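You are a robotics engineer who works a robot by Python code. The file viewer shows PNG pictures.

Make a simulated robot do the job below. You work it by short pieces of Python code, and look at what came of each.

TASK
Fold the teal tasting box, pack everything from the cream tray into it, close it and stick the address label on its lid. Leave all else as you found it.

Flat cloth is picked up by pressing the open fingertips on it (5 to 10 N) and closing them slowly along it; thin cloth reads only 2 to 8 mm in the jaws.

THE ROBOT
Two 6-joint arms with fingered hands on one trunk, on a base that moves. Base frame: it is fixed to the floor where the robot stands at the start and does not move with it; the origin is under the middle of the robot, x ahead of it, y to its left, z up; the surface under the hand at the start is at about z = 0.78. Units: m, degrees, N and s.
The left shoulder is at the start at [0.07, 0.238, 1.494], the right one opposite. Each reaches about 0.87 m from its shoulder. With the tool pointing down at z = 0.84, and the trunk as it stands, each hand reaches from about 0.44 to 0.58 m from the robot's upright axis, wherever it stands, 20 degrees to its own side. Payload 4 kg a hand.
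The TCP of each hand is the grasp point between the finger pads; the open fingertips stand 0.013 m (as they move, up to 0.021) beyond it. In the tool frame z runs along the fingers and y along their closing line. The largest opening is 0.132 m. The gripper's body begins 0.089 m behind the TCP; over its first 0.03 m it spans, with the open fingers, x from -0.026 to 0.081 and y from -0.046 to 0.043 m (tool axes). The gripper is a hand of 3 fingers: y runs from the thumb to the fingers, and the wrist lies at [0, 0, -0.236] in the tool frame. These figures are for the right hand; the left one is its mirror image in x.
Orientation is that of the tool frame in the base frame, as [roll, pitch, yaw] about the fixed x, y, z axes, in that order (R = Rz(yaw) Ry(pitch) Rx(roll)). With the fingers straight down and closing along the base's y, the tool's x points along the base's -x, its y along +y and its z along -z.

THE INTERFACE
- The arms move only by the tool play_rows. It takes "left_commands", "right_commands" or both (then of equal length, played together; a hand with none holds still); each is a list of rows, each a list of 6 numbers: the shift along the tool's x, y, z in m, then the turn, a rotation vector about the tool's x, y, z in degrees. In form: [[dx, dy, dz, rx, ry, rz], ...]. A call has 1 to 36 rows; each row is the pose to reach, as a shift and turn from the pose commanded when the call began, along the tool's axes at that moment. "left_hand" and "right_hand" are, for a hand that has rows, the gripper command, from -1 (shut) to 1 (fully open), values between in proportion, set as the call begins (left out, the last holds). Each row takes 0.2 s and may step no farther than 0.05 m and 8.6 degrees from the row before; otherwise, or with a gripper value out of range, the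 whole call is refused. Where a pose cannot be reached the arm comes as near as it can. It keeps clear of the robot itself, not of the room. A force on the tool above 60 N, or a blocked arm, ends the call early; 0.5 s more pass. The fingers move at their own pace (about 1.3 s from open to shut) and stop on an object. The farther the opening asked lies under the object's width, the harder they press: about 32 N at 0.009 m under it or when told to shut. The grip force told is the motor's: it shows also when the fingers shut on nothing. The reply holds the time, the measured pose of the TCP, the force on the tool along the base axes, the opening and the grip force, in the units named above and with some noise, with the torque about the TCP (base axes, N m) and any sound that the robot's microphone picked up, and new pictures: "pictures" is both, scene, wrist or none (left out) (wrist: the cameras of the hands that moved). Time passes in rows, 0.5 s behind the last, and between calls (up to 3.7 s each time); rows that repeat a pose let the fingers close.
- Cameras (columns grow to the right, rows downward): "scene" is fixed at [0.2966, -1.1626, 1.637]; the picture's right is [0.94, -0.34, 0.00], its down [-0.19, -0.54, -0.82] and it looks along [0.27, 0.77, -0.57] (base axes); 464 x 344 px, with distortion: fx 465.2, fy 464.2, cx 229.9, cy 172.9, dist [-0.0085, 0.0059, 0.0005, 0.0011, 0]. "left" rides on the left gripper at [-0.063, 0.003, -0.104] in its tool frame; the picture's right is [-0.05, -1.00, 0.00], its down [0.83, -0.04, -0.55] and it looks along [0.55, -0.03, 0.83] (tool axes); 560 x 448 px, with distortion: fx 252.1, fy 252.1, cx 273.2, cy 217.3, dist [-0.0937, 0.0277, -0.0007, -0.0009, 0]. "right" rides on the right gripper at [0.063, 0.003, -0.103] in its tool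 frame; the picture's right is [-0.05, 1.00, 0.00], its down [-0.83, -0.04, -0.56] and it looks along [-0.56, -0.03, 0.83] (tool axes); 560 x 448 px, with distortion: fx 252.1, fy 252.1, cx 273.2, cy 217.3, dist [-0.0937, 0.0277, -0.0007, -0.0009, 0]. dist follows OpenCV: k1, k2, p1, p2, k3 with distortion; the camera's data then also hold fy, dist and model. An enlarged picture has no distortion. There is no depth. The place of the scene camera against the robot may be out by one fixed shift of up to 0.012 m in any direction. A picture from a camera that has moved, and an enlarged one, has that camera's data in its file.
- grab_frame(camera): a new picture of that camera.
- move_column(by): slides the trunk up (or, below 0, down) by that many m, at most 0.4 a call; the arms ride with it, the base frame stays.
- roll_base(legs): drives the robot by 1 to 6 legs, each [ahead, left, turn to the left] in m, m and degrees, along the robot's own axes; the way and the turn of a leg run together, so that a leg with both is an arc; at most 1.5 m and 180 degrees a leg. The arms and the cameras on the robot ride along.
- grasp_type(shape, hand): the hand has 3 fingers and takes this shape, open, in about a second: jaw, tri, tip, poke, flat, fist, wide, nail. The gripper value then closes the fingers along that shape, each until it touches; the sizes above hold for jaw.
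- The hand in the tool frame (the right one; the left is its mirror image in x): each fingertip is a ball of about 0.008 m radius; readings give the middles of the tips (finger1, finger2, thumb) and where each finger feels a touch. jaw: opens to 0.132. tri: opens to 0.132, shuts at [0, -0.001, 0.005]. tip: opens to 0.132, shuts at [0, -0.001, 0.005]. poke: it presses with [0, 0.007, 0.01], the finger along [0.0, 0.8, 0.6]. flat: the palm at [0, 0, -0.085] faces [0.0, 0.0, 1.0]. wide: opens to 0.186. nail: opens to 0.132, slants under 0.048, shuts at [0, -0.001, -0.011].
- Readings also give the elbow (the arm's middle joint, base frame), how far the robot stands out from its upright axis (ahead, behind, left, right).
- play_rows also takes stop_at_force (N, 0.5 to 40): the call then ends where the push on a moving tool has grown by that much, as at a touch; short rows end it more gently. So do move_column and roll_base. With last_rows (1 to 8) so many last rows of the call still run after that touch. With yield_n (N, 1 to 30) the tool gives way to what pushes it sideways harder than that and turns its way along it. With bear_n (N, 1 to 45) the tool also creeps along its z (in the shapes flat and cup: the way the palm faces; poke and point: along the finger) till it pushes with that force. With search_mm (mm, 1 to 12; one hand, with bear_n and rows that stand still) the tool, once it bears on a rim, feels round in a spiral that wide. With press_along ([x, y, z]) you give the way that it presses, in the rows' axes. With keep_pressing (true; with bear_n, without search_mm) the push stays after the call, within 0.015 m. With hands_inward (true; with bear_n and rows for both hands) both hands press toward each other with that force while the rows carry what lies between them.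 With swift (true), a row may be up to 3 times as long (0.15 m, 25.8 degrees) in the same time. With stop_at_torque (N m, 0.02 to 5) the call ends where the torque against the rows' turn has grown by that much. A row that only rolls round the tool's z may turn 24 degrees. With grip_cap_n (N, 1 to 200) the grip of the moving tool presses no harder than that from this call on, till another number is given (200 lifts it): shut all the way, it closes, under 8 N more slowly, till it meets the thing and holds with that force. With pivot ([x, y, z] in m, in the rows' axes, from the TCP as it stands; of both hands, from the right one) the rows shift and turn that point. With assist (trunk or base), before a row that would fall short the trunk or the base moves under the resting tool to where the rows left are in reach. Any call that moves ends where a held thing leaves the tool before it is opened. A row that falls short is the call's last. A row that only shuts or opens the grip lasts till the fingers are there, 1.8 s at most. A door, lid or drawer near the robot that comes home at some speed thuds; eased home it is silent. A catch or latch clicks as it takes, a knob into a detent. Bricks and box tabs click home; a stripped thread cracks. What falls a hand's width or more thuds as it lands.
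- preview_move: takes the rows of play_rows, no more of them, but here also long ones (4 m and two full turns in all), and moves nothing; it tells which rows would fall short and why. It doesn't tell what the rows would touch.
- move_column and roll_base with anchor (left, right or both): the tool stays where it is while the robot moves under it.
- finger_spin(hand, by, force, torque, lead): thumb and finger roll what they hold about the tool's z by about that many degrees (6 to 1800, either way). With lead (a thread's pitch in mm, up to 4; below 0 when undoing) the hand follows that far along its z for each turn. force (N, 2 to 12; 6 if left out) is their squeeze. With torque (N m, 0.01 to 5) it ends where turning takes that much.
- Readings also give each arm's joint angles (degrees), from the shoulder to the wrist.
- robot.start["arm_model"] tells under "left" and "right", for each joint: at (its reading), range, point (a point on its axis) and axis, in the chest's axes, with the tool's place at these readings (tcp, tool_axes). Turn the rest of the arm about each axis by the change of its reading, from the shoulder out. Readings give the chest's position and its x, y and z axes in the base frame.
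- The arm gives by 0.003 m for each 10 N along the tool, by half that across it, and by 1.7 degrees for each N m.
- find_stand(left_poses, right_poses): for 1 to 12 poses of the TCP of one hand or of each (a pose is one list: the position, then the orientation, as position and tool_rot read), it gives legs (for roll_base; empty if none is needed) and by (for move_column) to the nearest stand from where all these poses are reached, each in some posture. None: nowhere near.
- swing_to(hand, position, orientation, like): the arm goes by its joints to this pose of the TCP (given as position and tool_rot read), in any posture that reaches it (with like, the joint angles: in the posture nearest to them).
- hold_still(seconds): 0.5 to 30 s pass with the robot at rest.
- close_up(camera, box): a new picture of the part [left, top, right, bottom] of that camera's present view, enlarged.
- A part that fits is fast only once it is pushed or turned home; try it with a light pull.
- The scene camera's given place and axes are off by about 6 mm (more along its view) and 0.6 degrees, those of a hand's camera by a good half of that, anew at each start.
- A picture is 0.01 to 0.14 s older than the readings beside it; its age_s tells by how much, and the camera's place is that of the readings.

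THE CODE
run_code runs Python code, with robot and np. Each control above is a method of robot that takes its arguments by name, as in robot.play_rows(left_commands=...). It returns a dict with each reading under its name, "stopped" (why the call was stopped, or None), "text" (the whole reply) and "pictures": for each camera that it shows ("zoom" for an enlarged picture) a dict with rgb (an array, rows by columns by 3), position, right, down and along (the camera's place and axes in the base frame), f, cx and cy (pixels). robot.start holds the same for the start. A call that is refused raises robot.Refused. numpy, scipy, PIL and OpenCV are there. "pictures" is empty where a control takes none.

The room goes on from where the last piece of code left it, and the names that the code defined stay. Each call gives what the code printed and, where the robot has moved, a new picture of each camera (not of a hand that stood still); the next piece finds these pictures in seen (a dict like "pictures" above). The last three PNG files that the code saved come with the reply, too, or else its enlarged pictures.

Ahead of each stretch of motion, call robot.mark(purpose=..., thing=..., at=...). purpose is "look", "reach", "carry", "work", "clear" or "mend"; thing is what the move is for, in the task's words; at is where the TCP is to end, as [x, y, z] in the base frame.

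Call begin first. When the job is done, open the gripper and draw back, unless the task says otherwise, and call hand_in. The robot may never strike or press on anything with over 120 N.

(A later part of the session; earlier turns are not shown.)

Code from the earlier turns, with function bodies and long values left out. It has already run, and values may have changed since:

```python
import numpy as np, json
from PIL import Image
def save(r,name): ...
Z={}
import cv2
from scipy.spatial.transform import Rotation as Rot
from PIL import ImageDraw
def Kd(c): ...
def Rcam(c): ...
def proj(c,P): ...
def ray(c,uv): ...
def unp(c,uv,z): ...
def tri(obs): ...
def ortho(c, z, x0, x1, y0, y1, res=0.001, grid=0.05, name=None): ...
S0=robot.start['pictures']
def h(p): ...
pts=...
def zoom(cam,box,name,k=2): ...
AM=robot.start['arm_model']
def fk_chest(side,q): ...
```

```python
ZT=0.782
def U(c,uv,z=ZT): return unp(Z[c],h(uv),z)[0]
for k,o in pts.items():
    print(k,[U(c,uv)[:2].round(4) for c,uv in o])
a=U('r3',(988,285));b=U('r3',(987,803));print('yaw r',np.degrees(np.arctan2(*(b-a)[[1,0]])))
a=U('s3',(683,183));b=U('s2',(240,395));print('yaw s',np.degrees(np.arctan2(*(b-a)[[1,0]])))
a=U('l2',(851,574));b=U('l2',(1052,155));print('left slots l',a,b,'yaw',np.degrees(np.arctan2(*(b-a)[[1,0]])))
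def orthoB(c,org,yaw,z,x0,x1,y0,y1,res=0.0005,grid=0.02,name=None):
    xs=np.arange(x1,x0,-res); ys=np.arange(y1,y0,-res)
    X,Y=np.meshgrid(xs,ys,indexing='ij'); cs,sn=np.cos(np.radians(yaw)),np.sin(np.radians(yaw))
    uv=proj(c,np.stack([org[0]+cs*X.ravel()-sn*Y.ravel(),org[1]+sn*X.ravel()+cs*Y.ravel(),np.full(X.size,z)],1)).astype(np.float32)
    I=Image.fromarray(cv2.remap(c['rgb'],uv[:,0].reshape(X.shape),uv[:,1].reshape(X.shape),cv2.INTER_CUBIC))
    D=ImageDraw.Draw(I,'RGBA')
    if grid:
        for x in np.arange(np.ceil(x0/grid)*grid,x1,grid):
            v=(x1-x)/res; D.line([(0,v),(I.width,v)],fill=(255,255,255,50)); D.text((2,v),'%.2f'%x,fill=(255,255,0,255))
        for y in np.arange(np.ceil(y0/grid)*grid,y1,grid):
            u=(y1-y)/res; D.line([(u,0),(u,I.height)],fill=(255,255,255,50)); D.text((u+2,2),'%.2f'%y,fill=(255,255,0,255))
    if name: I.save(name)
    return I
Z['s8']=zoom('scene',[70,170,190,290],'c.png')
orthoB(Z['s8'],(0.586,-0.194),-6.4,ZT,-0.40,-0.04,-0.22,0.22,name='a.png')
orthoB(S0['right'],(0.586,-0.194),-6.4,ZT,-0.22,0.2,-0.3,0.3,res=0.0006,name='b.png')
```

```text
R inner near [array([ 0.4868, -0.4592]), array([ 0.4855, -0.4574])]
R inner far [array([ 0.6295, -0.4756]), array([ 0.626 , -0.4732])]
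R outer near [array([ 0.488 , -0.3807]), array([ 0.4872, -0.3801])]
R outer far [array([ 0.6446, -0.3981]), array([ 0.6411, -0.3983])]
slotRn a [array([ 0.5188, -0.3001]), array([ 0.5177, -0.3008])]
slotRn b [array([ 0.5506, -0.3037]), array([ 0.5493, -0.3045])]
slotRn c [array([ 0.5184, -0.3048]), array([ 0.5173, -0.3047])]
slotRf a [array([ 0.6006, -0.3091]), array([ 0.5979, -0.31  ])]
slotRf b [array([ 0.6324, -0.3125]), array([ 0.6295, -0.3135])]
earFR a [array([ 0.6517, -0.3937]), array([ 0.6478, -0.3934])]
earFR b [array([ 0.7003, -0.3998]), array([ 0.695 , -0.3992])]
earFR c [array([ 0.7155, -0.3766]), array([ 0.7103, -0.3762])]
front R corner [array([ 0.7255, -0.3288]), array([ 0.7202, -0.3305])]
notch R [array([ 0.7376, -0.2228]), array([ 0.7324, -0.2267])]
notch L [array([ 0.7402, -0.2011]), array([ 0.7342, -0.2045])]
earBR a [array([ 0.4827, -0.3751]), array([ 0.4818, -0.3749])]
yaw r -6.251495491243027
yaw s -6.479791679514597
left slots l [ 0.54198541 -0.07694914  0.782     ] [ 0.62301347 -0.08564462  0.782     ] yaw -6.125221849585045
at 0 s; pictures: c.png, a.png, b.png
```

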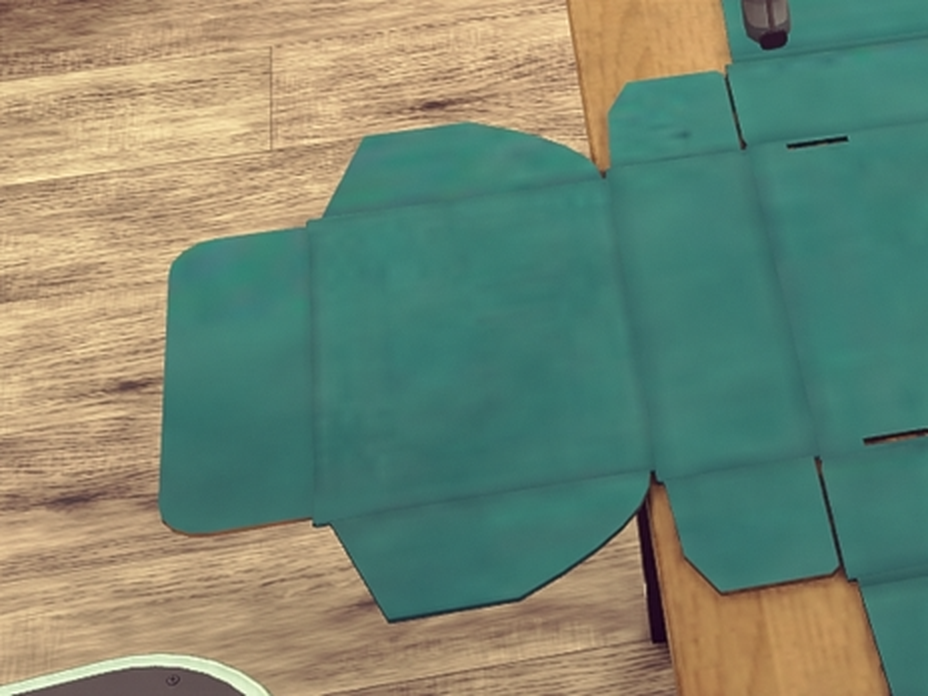

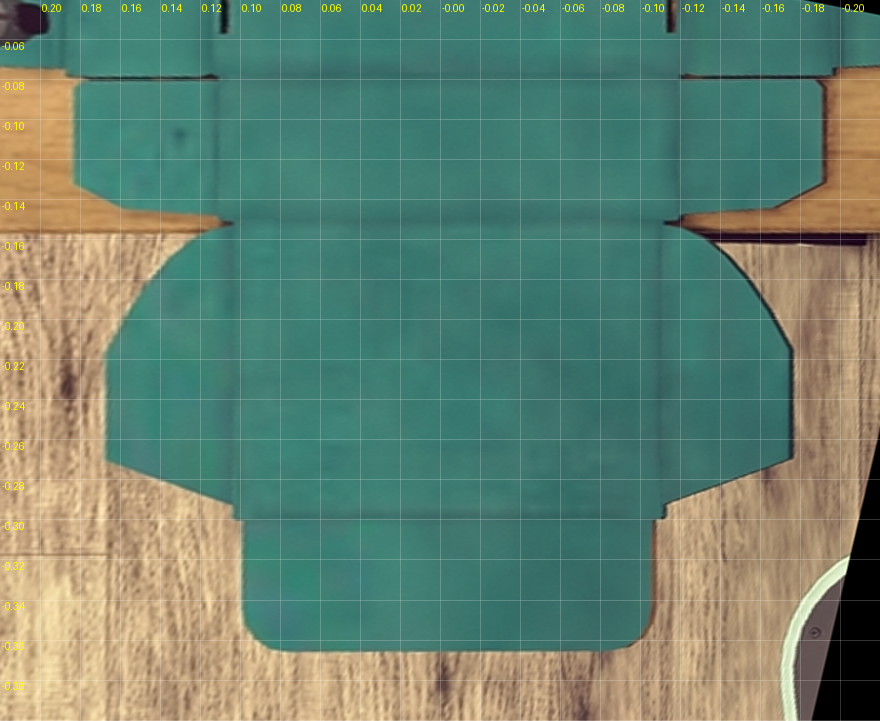

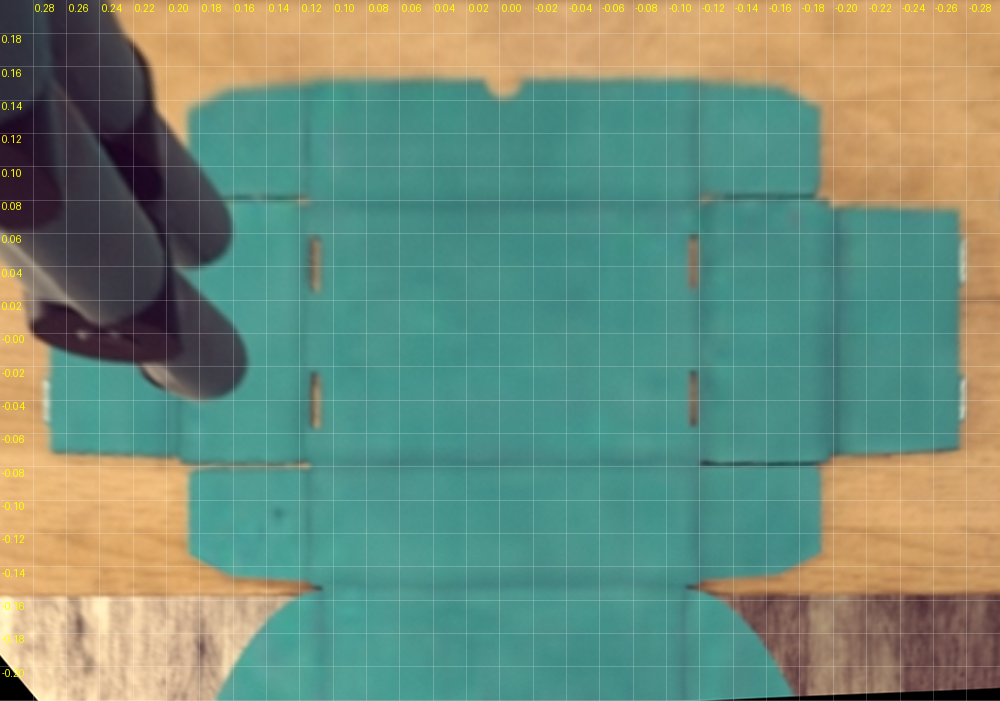

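```python
Z['l3']=zoom('left',[335,165,445,290],'a.png')
Z['l4']=zoom('left',[220,150,380,448],'b.png')
Z['s9']=zoom('scene',[0,220,200,344],'c.png')
```

```text
at 0 s; pictures: a.png, b.png, c.png
```

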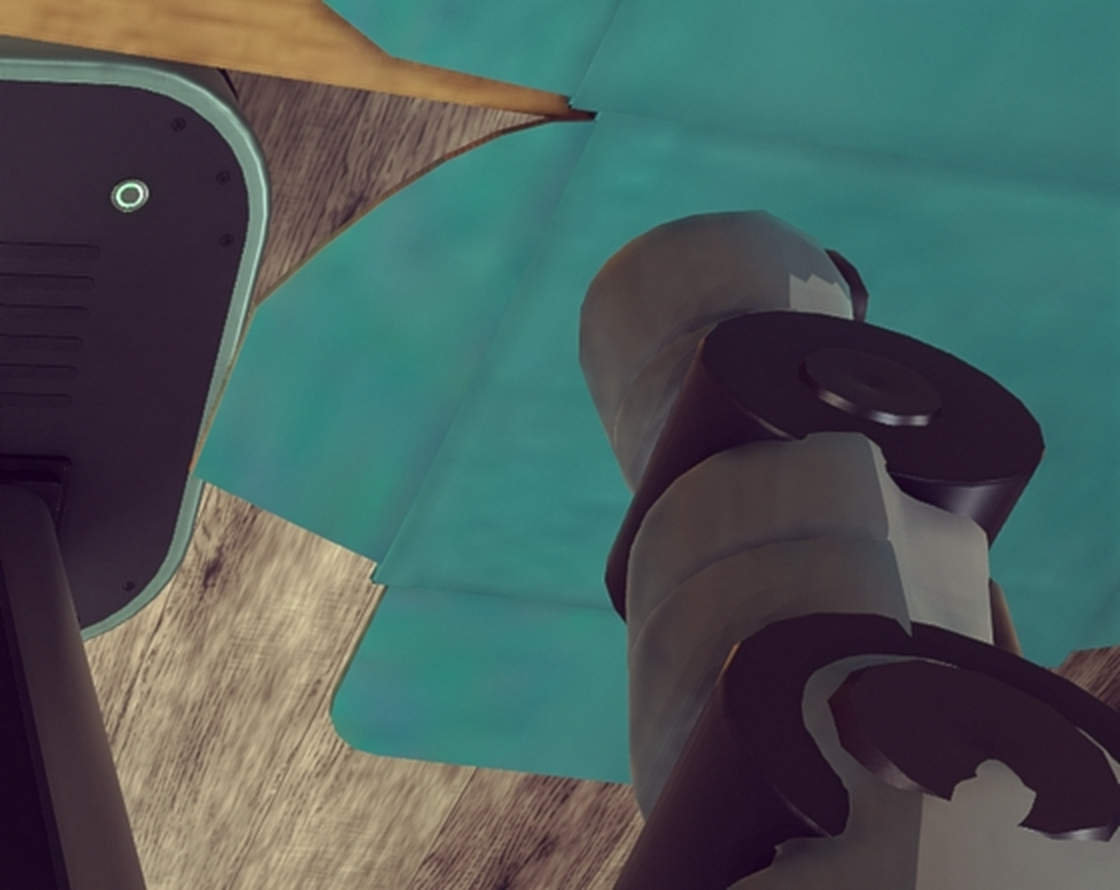

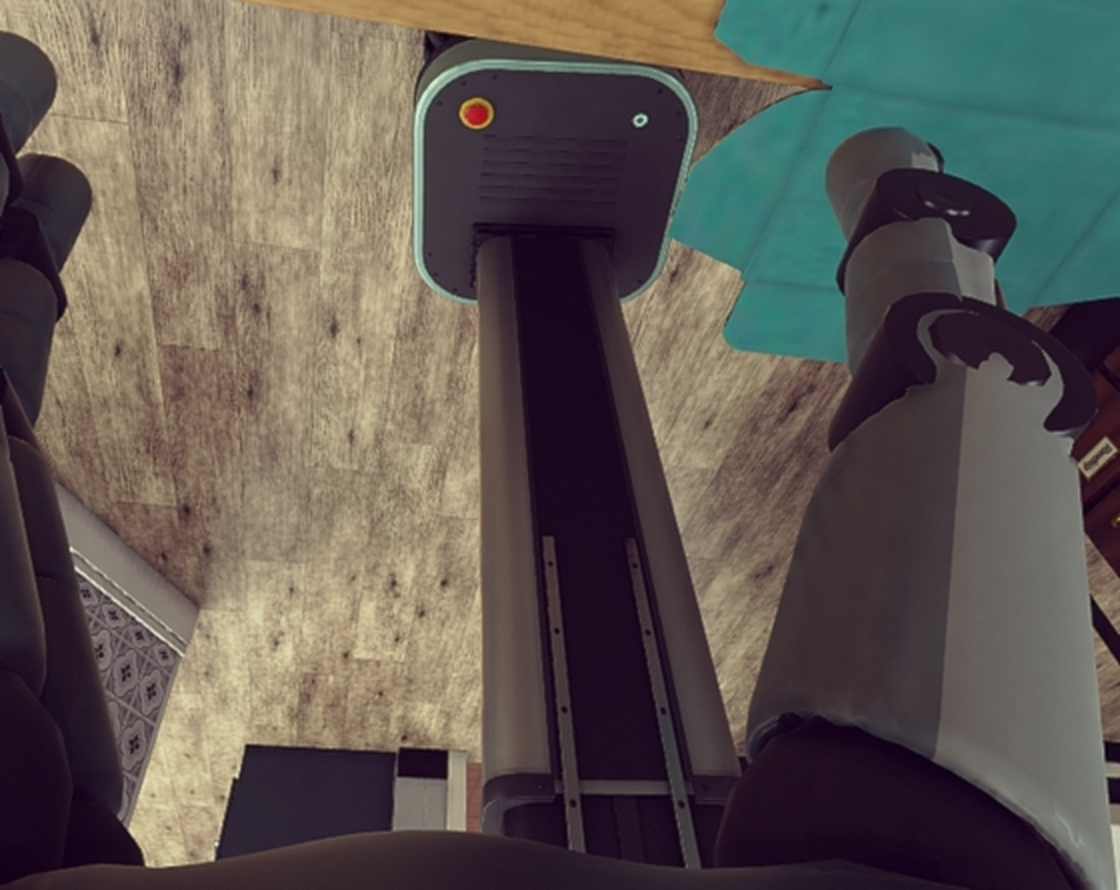

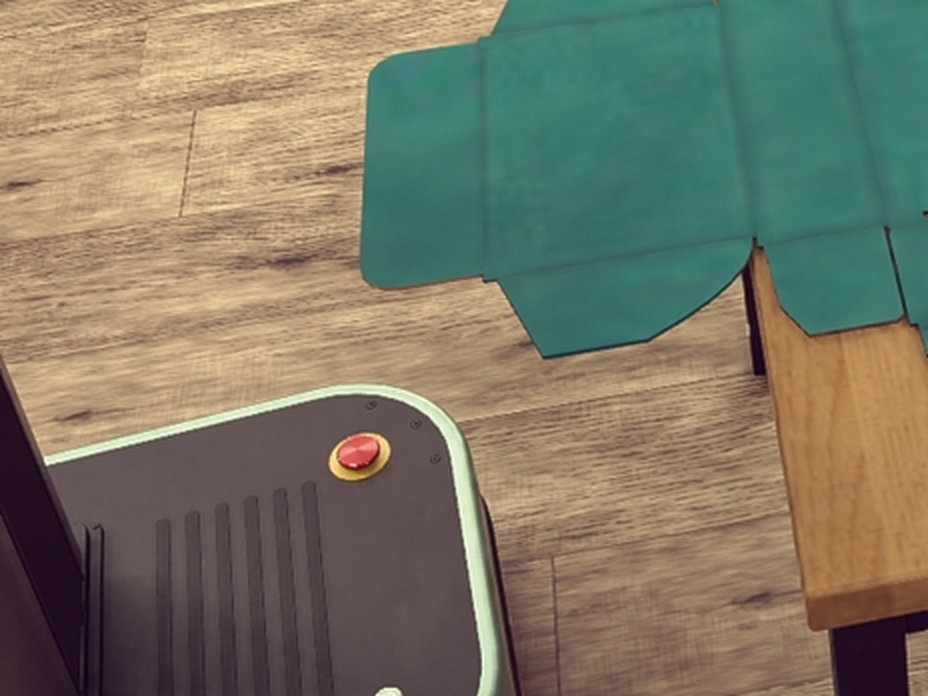

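```python
ORG=np.array([0.587,-0.195,0.0]); YAW=-6.3
def Rz(a): return Rot.from_euler('z',a,degrees=True).as_matrix()
def Rx(a): return Rot.from_euler('x',a,degrees=True).as_matrix()
def Ry(a): return Rot.from_euler('y',a,degrees=True).as_matrix()
def toB(p): return (np.array(p,float)-ORG)@Rz(YAW)
def toW(p): return np.array(p,float)@Rz(YAW).T+ORG
pp={'lid corner L':[('l3',(372,580)),('s8',(306,221))],'flap L front':[('l3',(190,475)),('s8',(365,137))],'flap L mid':[('l3',(256,308)),('s8',(468,123))],
'hinge L':[('l3',(595,118)),('s8',(607,177))],'estop':[('l4',(477,113)),('s9',(359,452))],'col corner':[('l4',(476,228)),('s9',(100,527))],'led':[('l4',(641,120)),('s9',(387,694))]}
for k,o in pp.items():
    p,e=tri([(Z[c],h(uv)) for c,uv in o]); print(k,p.round(4),toB(p).round(4),np.round(e,4))
print('base front',U('s9',(480,600),0.27),U('l4',(560,60),0.27),U('l4',(560,38),0.1))
# dispenser
for uv in [(247,609),(625,564),(141,400)]: print('disp foot',toB(U('s6',uv,0.779)).round(4))
foot=U('s6',(247,609),0.779)
for z in (0.85,0.855,0.86,0.865): print(z,toB(U('s6',(252,374),z)).round(4),toB(U('s6',(640,325),z)).round(4))
for uv in [(257,191),(332,325),(735,281),(648,150),(640,318),(664,316),(528,143),(146,174),(515,135)]: print('label',uv,toB(U('s6',uv,0.86)).round(4),U('s6',uv,0.86).round(4))
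for k,o in {'green':[('s7',(452,499)),('r6',(457,347))],'carton a':[('s7',(662,462)),('r6',(410,511))],'carton b':[('s7',(657,506)),('r6',(393,448))]}.items():
    p,e=tri([(Z[c],h(uv)) for c,uv in o]); print(k,p.round(4),toB(p).round(4),np.round(e,4))
for nm,uv in [('red',(343,211)),('orange',(384,367)),('green',(452,499)),('c1',(510,292)),('c2',(660,268)),('c3',(662,462))]: print(nm,U('s7',uv,0.808).round(4),toB(U('s7',uv,0.808)).round(4))
for uv in [(143,127),(175,332),(345,108)]: print('table',toB(unp(S0['scene'],uv,0.779)[0]).round(3))
```

```text
lid corner L [ 0.2981 -0.0534  0.7795] [-0.3027  0.109   0.7795] [0.0018 0.0018]
flap L front [0.3349 0.007  0.7799] [-0.2728  0.1731  0.7799] [0.0029 0.0029]
flap L mid [3.883e-01 7.000e-04 7.793e-01] [-0.219   0.1727  0.7793] [0.002 0.002]
hinge L [ 0.447  -0.0696  0.7797] [-0.1529  0.1093  0.7797] [0.0025 0.0025]
estop [0.1443 0.1247 0.2488] [-0.4751  0.2691  0.2488] [0.0004 0.0004]
col corner [-0.0548  0.1145  0.2539] [-0.6719  0.2372  0.2539] [0.0035 0.0035]
led [ 0.1459 -0.1133  0.2508] [-0.4474  0.0328  0.2508] [0. 0.]
base front [ 0.22078523 -0.069582    0.27      ] [0.24034891 0.017809   0.27      ] [ 0.20594346 -0.00304438  0.1       ]
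disp foot [0.1827 0.2977 0.779 ]
disp foot [0.2895 0.2959 0.779 ]
disp foot [0.182  0.4119 0.779 ]
0.85 [0.1837 0.3019 0.85  ] [0.2917 0.3029 0.85  ]
0.855 [0.1814 0.2936 0.855 ] [0.2886 0.2947 0.855 ]
0.86 [0.179  0.2854 0.86  ] [0.2856 0.2865 0.86  ]
0.865 [0.1767 0.2772 0.865 ] [0.2826 0.2782 0.865 ]
label (257, 191) [0.2062 0.381  0.86  ] [0.8338 0.1611 0.86  ]
label (332, 325) [0.2063 0.3053 0.86  ] [0.8255 0.0858 0.86  ]
label (735, 281) [0.3178 0.3031 0.86  ] [0.9361 0.0714 0.86  ]
label (648, 150) [0.3183 0.3789 0.86  ] [0.9449 0.1467 0.86  ]
label (640, 318) [0.2868 0.29   0.86  ] [0.9039 0.0618 0.86  ]
label (664, 316) [0.2933 0.2896 0.86  ] [0.9103 0.0606 0.86  ]
label (528, 143) [0.287  0.3905 0.86  ] [0.9151 0.1616 0.86  ]
label (146, 174) [0.1789 0.3975 0.86  ] [0.8084 0.1805 0.86  ]
label (515, 135) [0.2849 0.3958 0.86  ] [0.9136 0.1672 0.86  ]
green [ 1.0046 -0.0501  0.8046] [0.3992 0.1898 0.8046] [0.0034 0.0034]
carton a [ 1.0786 -0.0501  0.8032] [0.4728 0.198  0.8032] [0.0043 0.0043]
carton b [ 1.0803 -0.0489  0.7859] [0.4743 0.1993 0.7859] [0.0044 0.0044]
red [1.0492 0.1097 0.808 ] [0.426  0.3536 0.808 ]
orange [1.015 0.016 0.808] [0.4022 0.2567 0.808 ]
green [ 0.9981 -0.0599  0.808 ] [0.3938 0.1794 0.808 ]
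c1 [1.0758 0.0439 0.808 ] [0.4596 0.2911 0.808 ]
c2 [1.1298 0.041  0.808 ] [0.5137 0.2941 0.808 ]
c3 [ 1.0695 -0.063   0.808 ] [0.4651 0.1841 0.808 ]
table [-0.148  0.563  0.779]
table [-0.154 -0.36   0.779]
table [0.653 0.532 0.779]
at 0 s; pictures: none, as the robot has not moved
```

```python
from scipy.optimize import least_squares
IDX=[0,1,3,4,5,6]
_pre={}
for s in ('left','right'):
    m=AM[s]; A=np.array(m['axis'],float); n=np.linalg.norm(A,axis=1); n[n<.5]=1
    _pre[s]=(A/n[:,None],np.array(m['point'],float),np.array(m['at'],float),np.array(m['tcp']),Rot.from_matrix(np.array(m['tool_axes']).T).as_matrix(),np.array(m['range'],float))
def rod(a,t):
    K=np.array([[0,-a[2],a[1]],[a[2],0,-a[0]],[-a[1],a[0],0]]); return np.eye(3)+np.sin(t)*K+(1-np.cos(t))*K@K
def fkj(s,q):
    A,P,at,tcp,R0,rg=_pre[s]; R=np.eye(3); t=np.zeros(3); ax=[];pt=[]
    for i in IDX:
        ax.append(R@A[i]); pt.append(R@P[i]+t)
        Ri=rod(A[i],np.radians(q[i]-at[i])); t=t+R@(P[i]-Ri@P[i]); R=R@Ri
    p=R@tcp+t; ax=np.array(ax); pt=np.array(pt)
    J=np.vstack([np.cross(ax,p-pt).T,ax.T])
    return p,R@R0,J,pt
def ik(s,p,R,q0,it=60):
    q=np.array(q0,float); rg=_pre[s][5]; W=np.array([1,1,1,.25,.25,.25])
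    for k in range(it):
        pp_,RR,J,pt=fkj(s,q)
        e=np.r_[p-pp_,Rot.from_matrix(R@RR.T).as_rotvec()]*W
        if np.linalg.norm(e)<2e-5: break
        Jw=J*W[:,None]
        dq=np.linalg.solve(Jw.T@Jw+1e-4*np.eye(6),Jw.T@e); dq*=min(1,0.35/np.abs(dq).max())
        q[IDX]+=np.degrees(dq); q=np.clip(q,rg[:,0],rg[:,1])
    return q,float(np.linalg.norm(e)),pt
def margin(s,q):
    rg=_pre[s][5]; return float(np.min(np.minimum(q-rg[:,0],rg[:,1]-q)[IDX]))
def TR(z,y):
    z=np.array(z,float); z/=np.linalg.norm(z); y=np.array(y,float); y=y-z*(y@z); y/=np.linalg.norm(y)
    return np.column_stack([np.cross(y,z),y,z])
def sd(a): return np.sin(np.radians(a))
def cd(a): return np.cos(np.radians(a))
def ik_all(s,p,R):
    sols=[]
    for q5 in (0,90,-90,150,-150):
        for q6 in (-70,70):
            for q7 in (-100,0,100):
                q,e,pt=ik(s,p,R,[20,10,0,80,q5,q6,q7],40)
                if e<1e-3 and not any(np.abs(q-x).max()<3 for x in sols): sols.append(q)
    return sols
tests={
'front nail':('right',[0.165,-0.04,0.78],TR([-sd(10),0,-cd(10)],[1,0,0])),
'front over':('right',[0.03,-0.04,0.83],TR([0,0,-1],[1,0,0])),
'hold':('left',[-0.01,0.06,0.795],TR([0,-sd(20),-cd(20)],[0,-1,0])),
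'side nail':('right',[0,-0.28,0.78],TR([0,sd(15),-cd(15)],[0,-1,0])),
'side nail th':('right',[0,-0.28,0.78],TR([0,sd(15),-cd(15)],[0,1,0])),
'side press':('right',[0,-0.115,0.81],TR([0,0,-1],[0,1,0])),
'side press2':('right',[0,-0.115,0.81],TR([0,0,-1],[0,-1,0])),
'ears':('right',[0,-0.16,0.82],TR([0,sd(30),-cd(30)],[1,0,0])),
'dust side':('right',[-0.24,-0.15,0.781],TR([0,1,0],[0,0,-1])),
'dust side up':('right',[-0.12,-0.15,0.90],TR([0,1,0],[sd(30),0,cd(30)])),
}
for Xr in (-0.38,-0.45):
  for hz in (1.25,1.35):
    print('stand',Xr,hz)
    for k,(s,p,R) in tests.items():
        so=ik_all(s,np.array(p)-[Xr,0,hz],R)
        print('  ',k,[(q[IDX].round().astype(int).tolist(),int(margin(s,q))) for q in so])
```

```text
stand -0.38 1.25
   front nail [([40, -21, 48, -13, -100, 14], 2)]
   front over []
   hold []
   side nail [([-6, 26, 111, 42, -101, 102], 14), ([-6, 26, 111, -138, 100, -78], 14)]
   side nail th [([-6, 26, 111, 42, -101, -78], 14), ([-6, 26, 111, -138, 100, 102], 14)]
   side press []
   side press2 []
   ears [([-4, 11, 116, 43, -106, 16], 8), ([-4, 11, 116, -137, 106, -164], 7)]
   dust side [([-38, 24, 88, 114, -91, 51], 24), ([-38, 24, 88, -66, 91, -129], 24)]
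   dust side up [([-29, 35, 107, 124, -80, -76], 34), ([-29, 35, 107, -56, 80, 104], 34)]
stand -0.38 1.35
   front nail []
   front over []
   hold [([-8, -19, 98, 2, -91, -92], 4)]
   side nail [([-6, 19, 94, 34, -88, 91], 26), ([-6, 19, 94, -146, 88, -89], 17)]
   side nail th [([-6, 19, 94, 34, -88, -89], 26), ([-6, 19, 94, -146, 88, 91], 17)]
   side press []
   side press2 []
   ears [([-6, 8, 100, 38, -93, 3], 22)]
   dust side [([-21, 16, 54, 103, -100, 35], 15), ([-21, 16, 54, -77, 100, -145], 15)]
   dust side up [([-21, 23, 84, 113, -92, -86], 22), ([-21, 23, 84, -67, 92, 94], 22)]
stand -0.45 1.25
   front nail []
   front over []
   hold [([6, -20, 101, 1, -107, -88], 3)]
   side nail [([8, 20, 97, 35, -104, 96], 11), ([8, 20, 97, -145, 104, -84], 11)]
   side nail th [([8, 20, 97, 35, -104, -84], 11), ([8, 20, 97, -145, 104, 96], 11)]
   side press []
   side press2 []
   ears [([9, 8, 102, 40, -107, 12], 8), ([9, 8, 102, -140, 107, -168], 4)]
   dust side [([-27, 23, 84, 113, -92, 57], 22), ([-27, 23, 84, -67, 92, -123], 22)]
   dust side up [([-15, 29, 98, 119, -86, -68], 28), ([-15, 29, 98, -61, 86, 112], 28)]
stand -0.45 1.35
   front nail []
   front over []
   hold [([5, -15, 85, 5, -90, -89], 8)]
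   side nail [([7, 15, 80, 30, -89, 87], 26), ([7, 15, 80, -150, 89, -93], 13)]
   side nail th [([7, 15, 80, 30, -89, -93], 26), ([7, 15, 80, -150, 89, 87], 13)]
   side press [([7, -19, 86, -19, -94, -89], 3), ([7, -19, 86, 161, 94, 91], 3)]
   side press2 [([7, -19, 86, -19, -94, 91], 3), ([7, -19, 86, 161, 94, -89], 3)]
   ears [([7, 6, 86, 36, -93, 1], 22)]
   dust side [([-10, 16, 48, 102, -100, 38], 14), ([-10, 16, 47, -78, 100, -142], 14)]
   dust side up [([-8, 20, 74, 109, -95, -83], 19), ([-8, 20, 74, -71, 95, 97], 19)]
at 0 s; pictures: none, as the robot has not moved
```

```python
def best(s,p,R,Xr,Yr,hz,q0):
    q,e,pt=ik(s,np.array(p)-[Xr,Yr,hz],R,q0)
    return (min(margin(s,q),q[3]-15) if e<1e-3 else -e*1000),q
qr=[13,4,0,90,4,-100,-45]; ql=[13,4,0,90,-4,-100,-80]
tests={
'front nail':('right',[0.165,-0.075,0.78],TR([-sd(7),0,-cd(7)],[1,0,0])),
'front mid':('right',[0.11,-0.075,0.825],TR([0,sd(12),-cd(12)],[1,0,0])),
'front over':('right',[0.02,-0.075,0.83],TR([0,sd(20),-cd(20)],[1,0,0])),
'hold':('left',[-0.01,0.03,0.795],TR([0,-sd(28),-cd(28)],[0,-1,0])),
'side nail':('right',[0,-0.26,0.78],TR([0,sd(7),-cd(7)],[0,1,0])),
'side press':('right',[0.01,-0.115,0.81],TR([0,sd(5),-cd(5)],[0,1,0])),
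'side pressL':('left',[0.01,0.115,0.81],TR([0,-sd(5),-cd(5)],[0,-1,0])),
'side top':('right',[0.01,-0.11,0.93],TR([sd(15),sd(20),-cd(20)],[0,1,0])),
}
for Xr in (-0.36,-0.39,-0.42):
  for hz in (1.26,1.30,1.34):
    print(Xr,hz,{k:int(best(s,p,R,Xr,0,hz,qr if s=='right' else ql)[0]) for k,(s,p,R) in tests.items()})

from scipy.spatial.transform import Slerp
ST={'r':robot.start}; CMD={}
def eul(e): return Rot.from_euler('xyz',e,degrees=True).as_matrix()
def meas(s,r=None):
    r=r or ST['r']; return np.array(r[s+'_position'],float),eul(r[s+'_tool_rot'])
def sync(*ss):
    for s in ss or ('left','right'): CMD[s]=meas(s)
sync()
def PB(p,R): return toW(p),Rz(YAW)@R
def cur(s): p,R=CMD[s]; return toB(p),Rz(YAW).T@R
def ang(Ra,Rb): return np.degrees(Rot.from_matrix(Ra.T@Rb).magnitude())
def dense(way,blend=0.03):
    # way: list of (p,R); returns a finely sampled path with rounded corners
    P=[way[0][0]];Rs=[way[0][1]]
    for (a,Ra),(b,Rb) in zip(way[:-1],way[1:]):
        n=max(1,int(np.ceil(max(np.linalg.norm(b-a)/0.001,ang(Ra,Rb)/0.2))))
        t=np.linspace(0,1,n+1)[1:]
        P+=list(a+np.outer(t,b-a)); Rs+=list(Slerp([0,1],Rot.from_matrix([Ra,Rb]))(t).as_matrix())
    P=np.array(P);Rs=np.array(Rs); k=int(blend/0.001/2)
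    if k>0 and len(way)>2:
        P2=P.copy();R2=Rs.copy();N=len(P)
        for i in range(N):
            w=min(k,i,N-1-i); P2[i]=P[i-w:i+w+1].mean(0); R2[i]=Rs[i-w:i+w+1].mean(0)
        P=P2;Rs=Rot.from_matrix(R2).as_matrix()
    return P,Rs
def plan(s,way,step=0.035,dang=7.5,blend=0.04,n=None,ease=True):
    P,Rs=dense([cur(s)]+[(np.array(p,float),R) for p,R in way],blend)
    d=np.linalg.norm(np.diff(P,axis=0),axis=1)/step
    a=np.degrees((Rot.from_matrix(Rs[:-1]).inv()*Rot.from_matrix(Rs[1:])).magnitude())/dang
    c=np.r_[0,np.cumsum(np.maximum(d,a)+1e-9)]
    e=1.0 if ease else 0.0
    m=n or max(1,int(np.ceil(c[-1]+e)))
    w=np.ones(m)
    if ease and m>2: w[0]=w[-1]=0.5
    t=np.cumsum(w)/w.sum()*c[-1]
    idx=np.clip(np.searchsorted(c,t-1e-9),0,len(P)-1); idx[-1]=len(P)-1
    return [(P[i],Rs[i]) for i in idx]
def torows(s,poses):
    p0,R0=cur(s)
    return [[float(v) for v in np.r_[R0.T@(p-p0),Rot.from_matrix(R0.T@R).as_rotvec(degrees=True)]] for p,R in poses]
def chest():
    r=ST['r']; return np.array(r['chest position']),Rot.from_matrix(np.array(r['chest axes']).T).as_matrix()
def check(s,poses,q0=None,verbose=True):
    cp,cR=chest(); q=np.array(q0 if q0 is not None else ST['r'][s+'_joint angles'],float); worst=99;we=0;out=[];jump=0
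    for p,R in poses:
        pw,Rw=PB(p,R); qn,e,pt=ik(s,cR.T@(pw-cp),cR.T@Rw,q); jump=max(jump,np.abs(qn-q).max()); q=qn
        worst=min(worst,margin(s,q)); we=max(we,e); out.append((q.copy(),toB(pt@cR.T+cp)))
    if verbose: print(s,'rows',len(poses),'min margin %.1f err %.4f jump %.0f'%(worst,we,jump),'end q',q[IDX].round())
    return out
def show(r=None):
    r=r or ST['r']
    print('t',r['time'],'stopped:',r['stopped'])
    for s in ('left','right'):
        p,R=meas(s,r); Rb=Rz(YAW).T@R
        print(' ',s,'B',toB(p).round(4),'z',Rb[:,2].round(3),'y',Rb[:,1].round(3),'F',(np.array(r[s+'_force'])@Rz(YAW)).round(1),'T',(np.array(r[s+'_ft_torque'])@Rz(YAW)).round(2),'w',r[s+'_width'],'g',r[s+'_finger_force'],'dev',(toB(p)-cur(s)[0]).round(4))
    known=('time','left_position','left_tool_rot','left_force','left_ft_torque','left_width','left_finger_force','left_shape','left_fingertips','left_joint angles','left_elbow','right_position','right_tool_rot','right_force','right_ft_torque','right_width','right_finger_force','right_shape','right_fingertips','right_joint angles','right_elbow','trunk travel','robot x','stands out','chest')
    for l in r['text'].split('\n'):
        if not l.startswith(known): print('   |',l)
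LOG=[]
def run(left=None,right=None,quiet=False,**kw):
    n=max(len(left or []),len(right or [])); a={}
    for s,ps in (('left',left),('right',right)):
        if ps: a[s+'_commands']=torows(s,list(ps)+[ps[-1]]*(n-len(ps)))
    r=robot.play_rows(**a,**kw); ST['r']=r; LOG.append(r)
    for s,ps in (('left',left),('right',right)):
        if ps:
            if r['stopped'] or 'bear_n' in kw or 'yield_n' in kw: sync(s)
            else: CMD[s]=PB(*ps[-1])
    if not quiet: show(r)
    return r
def mark(purpose,thing,pB): robot.mark(purpose=purpose,thing=thing,at=[float(v) for v in toW(pB).round(3)])
def tips(s,r=None):
    r=r or ST['r']; p,R=meas(s,r); return toB(p+np.array(r[s+'_fingertips'])@R.T)
def gcmd(w): return float(np.clip(w/0.132*2-1,-1,1))
```

```text
-0.36 1.26 {'front nail': 3, 'front mid': 1, 'front over': -1, 'hold': -31, 'side nail': 8, 'side press': -55, 'side pressL': -58, 'side top': -53}
-0.36 1.3 {'front nail': 4, 'front mid': 3, 'front over': 2, 'hold': 0, 'side nail': 15, 'side press': -23, 'side pressL': -25, 'side top': -15}
-0.36 1.34 {'front nail': 6, 'front mid': 5, 'front over': 5, 'hold': 3, 'side nail': 21, 'side press': 0, 'side pressL': 0, 'side top': 1}
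-0.39 1.26 {'front nail': 5, 'front mid': 4, 'front over': 2, 'hold': -3, 'side nail': 8, 'side press': -22, 'side pressL': -25, 'side top': -24}
-0.39 1.3 {'front nail': 6, 'front mid': 5, 'front over': 5, 'hold': 2, 'side nail': 14, 'side press': 0, 'side pressL': 0, 'side top': 2}
-0.39 1.34 {'front nail': 7, 'front mid': 7, 'front over': 7, 'hold': 5, 'side nail': 21, 'side press': 3, 'side pressL': 2, 'side top': 4}
-0.42 1.26 {'front nail': 7, 'front mid': 6, 'front over': 3, 'hold': 2, 'side nail': 8, 'side press': 0, 'side pressL': 0, 'side top': -19}
-0.42 1.3 {'front nail': -3, 'front mid': 7, 'front over': 7, 'hold': 4, 'side nail': 14, 'side press': 3, 'side pressL': 2, 'side top': 4}
-0.42 1.34 {'front nail': -20, 'front mid': 8, 'front over': 8, 'hold': 6, 'side nail': 21, 'side press': 5, 'side pressL': 4, 'side top': 7}
at 0 s; pictures: none, as the robot has not moved
```

```python
def roll_to(XY,headB,**kw):
    cp,cR=chest(); hd=np.degrees(np.arctan2(cR[1,0],cR[0,0])); x,y,_=ST['r']['robot x, y, heading']
    tw=toW([XY[0],XY[1],0]); th=(headB+YAW-hd+180)%360-180
    d=Rz(hd).T@(tw-[x,y,0]); t=np.radians(th)
    d=Rz(-th/2)@d*(1 if abs(t)<1e-4 else (t/2)/np.sin(t/2))
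    r=robot.roll_base(legs=[[float(d[0]),float(d[1]),float(th)]],**kw); ST['r']=r; LOG.append(r); sync(); return r
def column(by,**kw):
    r=robot.move_column(by=float(by),**kw); ST['r']=r; LOG.append(r); sync(); return r
def shape(s,sh):
    r=robot.grasp_type(shape=sh,hand=s); ST['r']=r; LOG.append(r); return r
mark('reach','teal tasting box',[0.09,-0.26,0.89])
r=roll_to((-0.39,0.0),0); show(r); print(r['robot x, y, heading'],toB(r['chest position']),r['chest axes'])
r=column(-0.164); show(r); print(r['chest position'],r['stands out'])
```

```text
t 2.5 stopped: None
  left B [0.1653 0.1427 1.0555] z [-0.002 -0.    -1.   ] y [-0.003  1.    -0.   ] F [ 0.1  0.  -0.3] T [ 0.01 -0.03  0.01] w 0.1319 g 0.1 dev [0. 0. 0.]
  right B [ 0.0947 -0.2635  1.0522] z [-0.002  0.002 -1.   ] y [-0.003  1.     0.002] F [-0.7 -0.1  0.3] T [-0.03 -0.01  0.  ] w 0.1322 g 0.0 dev [0. 0. 0.]
[0.2035, -0.1566, -6.1] [-0.38095919 -0.00493409  1.4938    ] [[0.9942, -0.1071, -0.0034], [0.1071, 0.9942, 0.0008], [0.0033, -0.0012, 1.0]]
t 5.1 stopped: None
  left B [0.1639 0.144  0.8928] z [-0.002 -0.002 -1.   ] y [-0.003  1.    -0.002] F [ 0.1 -0.5  0.1] T [ 0.03 -0.01 -0.01] w 0.1319 g 0.1 dev [0. 0. 0.]
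  right B [ 0.0927 -0.2623  0.8898] z [-0.002 -0.    -1.   ] y [-0.003  1.    -0.   ] F [-1.2 -0.   0.4] T [-0.01  0.03  0.  ] w 0.1322 g 0.0 dev [0. 0. 0.]
[0.2069, -0.157, 1.3297] [0.637, 0.261, 0.303, 0.345]
at 5 s; pictures: scene, right, left
```

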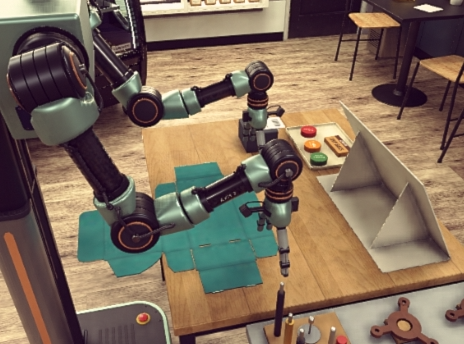

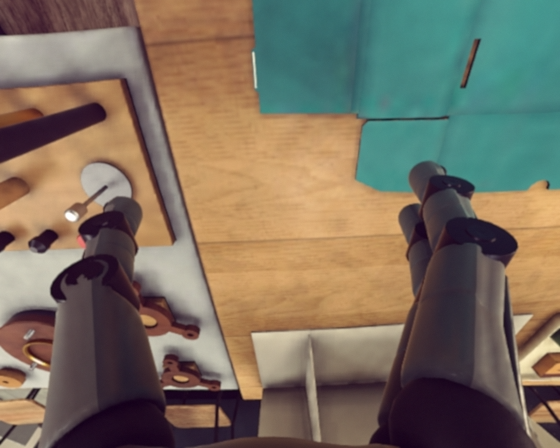

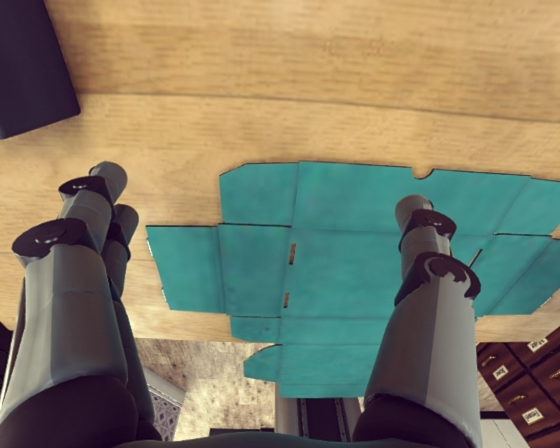

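```python
BX=dict(a=0.0765,b=0.119,H=0.075,ey=0.116,lid=0.147,z=0.782)
def hinge(p,axis,deg):
    R=rod(np.array(axis,float),np.radians(deg)); T=np.eye(4); T[:3,:3]=R; T[:3,3]=np.array(p)-R@np.array(p); return T
def model(A,pose=(0,0,0)):
    g=lambda k:A.get(k,0.0); a,b,H,ey,L=BX['a'],BX['b'],BX['H'],BX['ey'],BX['lid']
    T0=np.eye(4); T0[:3,:3]=Rz(pose[2]); T0[:3,3]=[pose[0],pose[1],BX['z']]
    out={}
    def add(n,T,poly): P=np.array([[x,y,0,1] for x,y in poly]); out[n]=(P@T.T)[:,:3]
    add('base',T0,[(a,b),(a,-b),(-a,-b),(-a,b)])
    Tf=T0@hinge([a,0,0],[0,-1,0],g('F')); Tb=T0@hinge([-a,0,0],[0,1,0],g('B'))
    add('F',Tf,[(a,ey),(a+H,ey),(a+H,.011),(a+H-.011,0),(a+H,-.011),(a+H,-ey),(a,-ey)])
    add('B',Tb,[(-a,ey),(-a-H,ey),(-a-H,-ey),(-a,-ey)])
    Tl=Tb@hinge([-a-H,0,0],[0,1,0],g('lid')); x0=-a-H; x1=x0-L
    add('lid',Tl,[(x0,.108),(x1,.108),(x1,-.108),(x0,-.108)])
    Tt=Tl@hinge([x1,0,0],[0,1,0],g('T'))
    add('T',Tt,[(x1,.103),(x1-.05,.103),(x1-.062,.097),(x1-.067,.083),(x1-.067,-.083),(x1-.062,-.097),(x1-.05,-.103),(x1,-.103)])
    for n,s in (('L',1),('R',-1)):
        ear=[(a+.004,ey),(a+.004,.186),(a+.007,.189),(a+.056,.189),(a+.069,.165),(a+.072,ey)]
        add('eF'+n,Tf@hinge([0,s*ey,0],[s,0,0],g('eF'+n)),[(x,s*y) for x,y in ear])
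        add('eB'+n,Tb@hinge([0,s*ey,0],[s,0,0],g('eB'+n)),[(-x,s*y) for x,y in ear])
        T1=T0@hinge([0,s*b,0],[s,0,0],g('o'+n)); add('o'+n,T1,[(.079,s*b),(.079,s*(b+H)),(-.079,s*(b+H)),(-.079,s*b)])
        T2=T1@hinge([0,s*(b+H),0],[s,0,0],g('i'+n)/2); T3=T2@hinge([0,s*(b+H+.006),0],[s,0,0],g('i'+n)/2); y0=b+H+.006
        add('i'+n,T3,[(x,s*y) for x,y in [(.075,y0),(.072,y0+.072),(.056,y0+.072),(.054,y0+.076),(.028,y0+.076),(.026,y0+.072),(-.026,y0+.072),(-.028,y0+.076),(-.054,y0+.076),(-.056,y0+.072),(-.072,y0+.072),(-.075,y0)]])
        add('d'+n,Tl@hinge([0,s*.108,0],[s,0,0],g('d'+n)),[(x0,s*.108),(x0-.008,s*.127),(x0-.025,s*.146),(x0-.045,s*.161),(x0-.064,s*.172),(x0-.118,s*.172),(x0-.140,s*.108)])
        for k,sx in enumerate((1,-1)): add('slot%s%d'%(n,k),T0,[(sx*.025,s*.111),(sx*.057,s*.111),(sx*.057,s*.1157),(sx*.025,s*.1157)])
    return out
def overlay(c,A,pose=(0,0,0),name='a.png',k=2,extra=None,only=None):
    I=Image.fromarray(c['rgb']); I=I.resize((int(I.width*k),int(I.height*k)),Image.LANCZOS); D=ImageDraw.Draw(I,'RGBA')
    for n,P in model(A,pose).items():
        if only and n not in only: continue
        Q=np.vstack([np.linspace(P[i],P[(i+1)%len(P)],8) for i in range(len(P))]); W=toW(Q)
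        uv=proj(c,W); v=(W-c['position']); ok=(v@c['along'])/np.linalg.norm(v,axis=1)>0.5
        uv=(uv+.5)*k-.5
        for i in range(len(uv)-1):
            if ok[i] and ok[i+1]: D.line([tuple(uv[i]),tuple(uv[i+1])],fill=(255,60,60,200),width=1)
    for p in (extra if extra is not None else []):
        u,v=(proj(c,toW(p))[0]+.5)*k-.5; D.ellipse([u-3,v-3,u+3,v+3],outline=(255,255,0,255))
    I.save(name)
overlay(seen['right'],{},name='a.png',extra=tips('right')); overlay(seen['left'],{},name='b.png',extra=tips('left'))
p,e=tri([(seen['right'],(100,112)),(seen['scene'],(281,286))]); print('tall tool top',toB(p),e)
p,e=tri([(seen['right'],(73,213)),(seen['scene'],(311,318))]); print('tool 2 top',toB(p),e)
```

```text
tall tool top [ 0.06511734 -0.355334    0.85805355] [0.0166557514345141, 0.016655751434514]
tool 2 top [ 0.12623565 -0.42690336  0.82796353] [7.840085094830765e-06, 7.84008509471706e-06]
at 5 s; pictures: a.png, b.png
```

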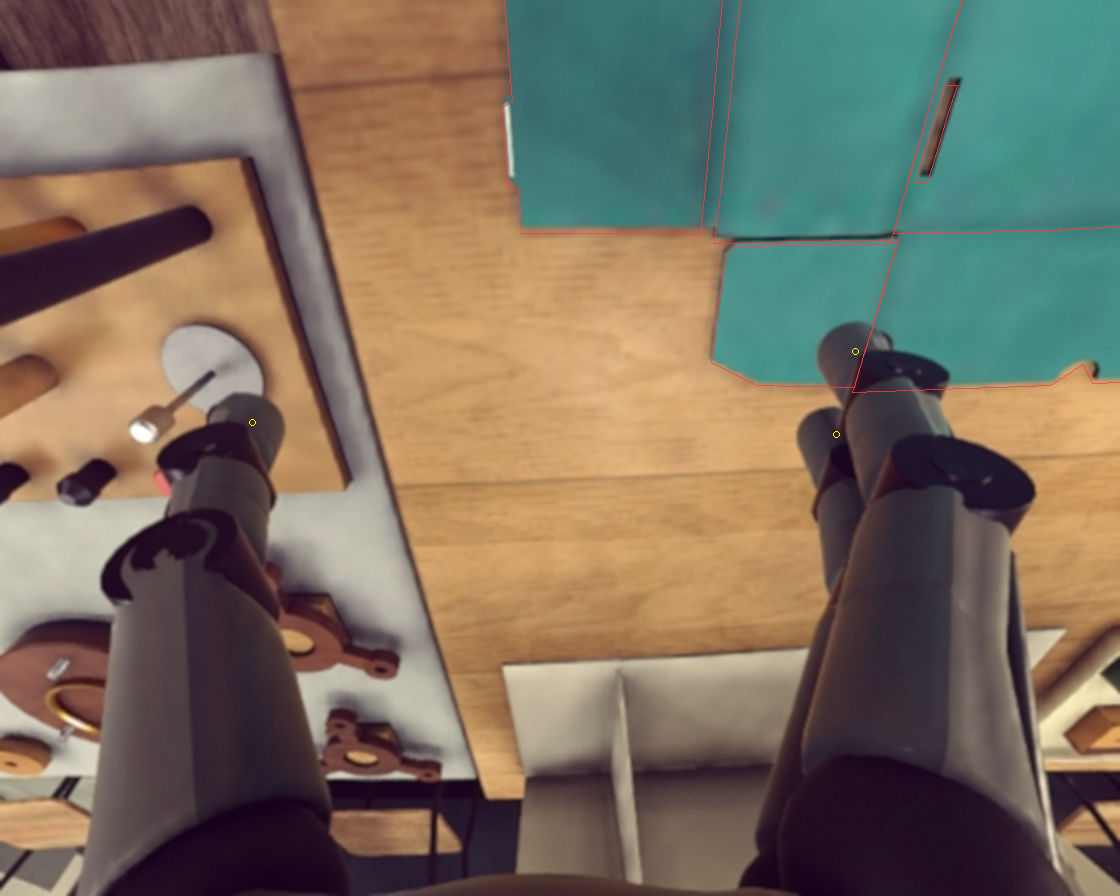

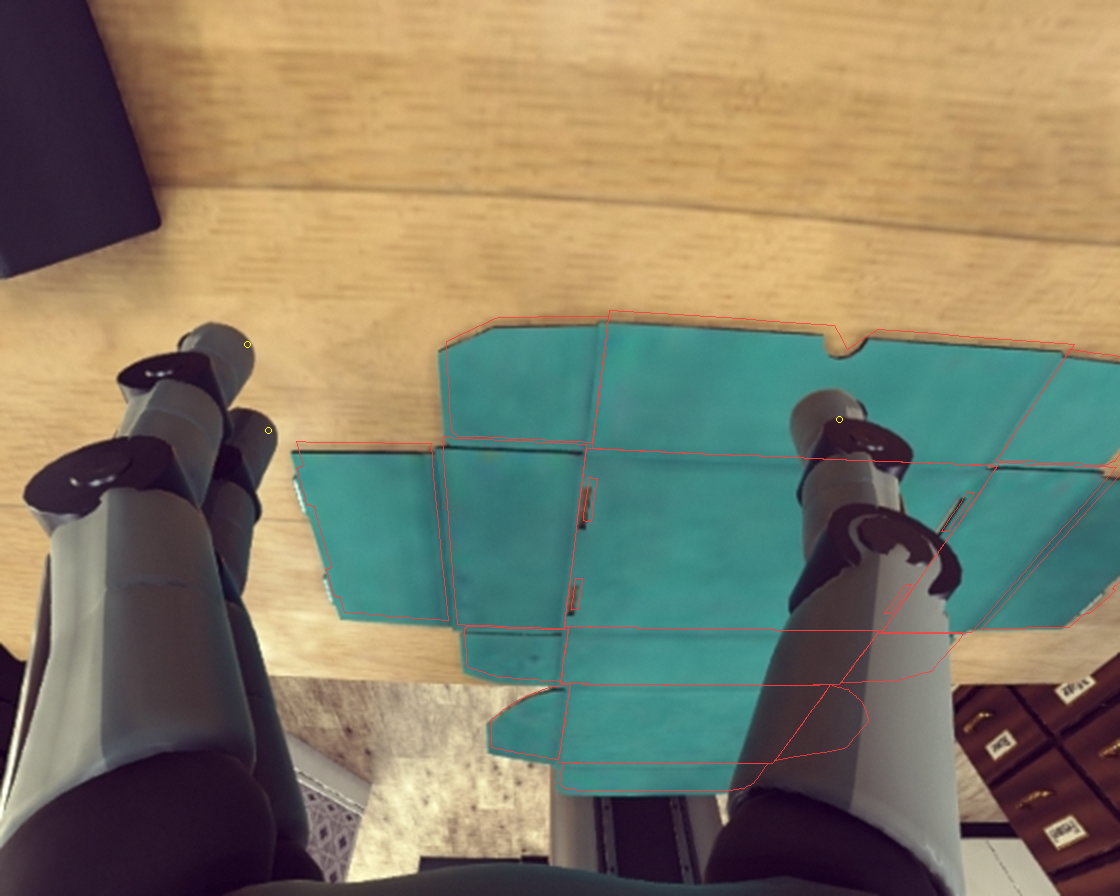

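```python
ORG=toW([-0.0025,0.001,0]); ORG[2]=0
def in_tool(s,c,uv,xplane,r=None):
    p,R=meas(s,r); v=R.T@ray(c,uv)[0]; o=R.T@(c['position']-p); return o+v*(xplane-o[0])/v[0]
print('DIP',in_tool('right',seen['right'],(452,186),0.022).round(4),'PIP',in_tool('right',seen['right'],(487,237),0.022).round(4))
RH=TR([0,-sd(27),-cd(27)],[0,-1,0])
RN=TR([-sd(7),0,-cd(7)],[1,0,0])
pl=plan('left',[([0.07,0.10,0.875],TR([0,-sd(14),-cd(14)],[1,0,0])),([-0.015,0.035,0.812],RH)],dang=8.2)
pr=plan('right',[([0.14,-0.11,0.85],TR([-sd(5),0,-cd(5)],[1,0.25,0])),([0.150,-0.075,0.803],RN)],n=len(pl))
a=check('left',pl); b=check('right',pr)
print(min(np.linalg.norm(x[1][4]-y[1][4]) for x,y in zip(a,b)))
mark('reach','front wall of the teal tasting box',[0.150,-0.075,0.803])
shape('right','nail')
r=run(pl,pr,left_hand=-1,right_hand=gcmd(0.04))
print(r['right_fingertips'],r['left_fingertips']); print(tips('right').round(4),tips('left').round(4))
Z['n1']=zoom('right',[200,130,380,270],'a.png')
Z['n2']=zoom('scene',[215,185,295,245],'b.png')
```

```text
DIP [ 0.022   0.0637 -0.0248] PIP [ 0.022   0.056  -0.0534]
left rows 24 min margin 3.3 err 0.0000 jump 8 end q [ -9. -20. 104.   8. -96. -92.]
right rows 24 min margin 1.5 err 0.0000 jump 6 end q [ 32. -18.  53. -14. -93.  11.]
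0.291480282496017
t 7.3 stopped: None
  left B [0.1647 0.1436 0.8922] z [-0.003  0.004 -1.   ] y [0.004 1.    0.003] F [ 0.1 -0.2 -0.1] T [-0.04  0.02  0.  ] w 0.1043 g 0.2 dev [0.1797 0.1086 0.0802]
  right B [ 0.0953 -0.2589  0.8885] z [-0.003  0.002 -1.   ] y [0.03  1.    0.002] F [0.3 0.4 0. ] T [ 0.01 -0.03  0.  ] w 0.0604 g 0.1 dev [-0.0547 -0.1839  0.0855]
   | left hand out of reach, approached as far as the arm can: row 1 (row 1: the arm would meet the robot's body; short by 0.005 m and 3.0 degrees)
   | left joints allow a turn about the tool's z of: [260.0, -80.0]
   | right joints allow a turn about the tool's z of: [260.0, -80.0]
[[0.0127, 0.0302, -0.0084], [-0.0114, 0.0319, -0.0092], [0.0007, -0.0451, 0.0035]] [[-0.0115, 0.0575, 0.0052], [0.0124, 0.058, 0.0051], [-0.0002, -0.0613, 0.0046]]
[[ 0.0835 -0.2283  0.897 ]
 [ 0.1076 -0.2273  0.8977]
 [ 0.0932 -0.3039  0.8849]] [[0.1764 0.2011 0.8872]
 [0.1525 0.2016 0.8873]
 [0.1647 0.0823 0.8874]]
at 9 s; pictures: scene, right, left, a.png, b.png
```

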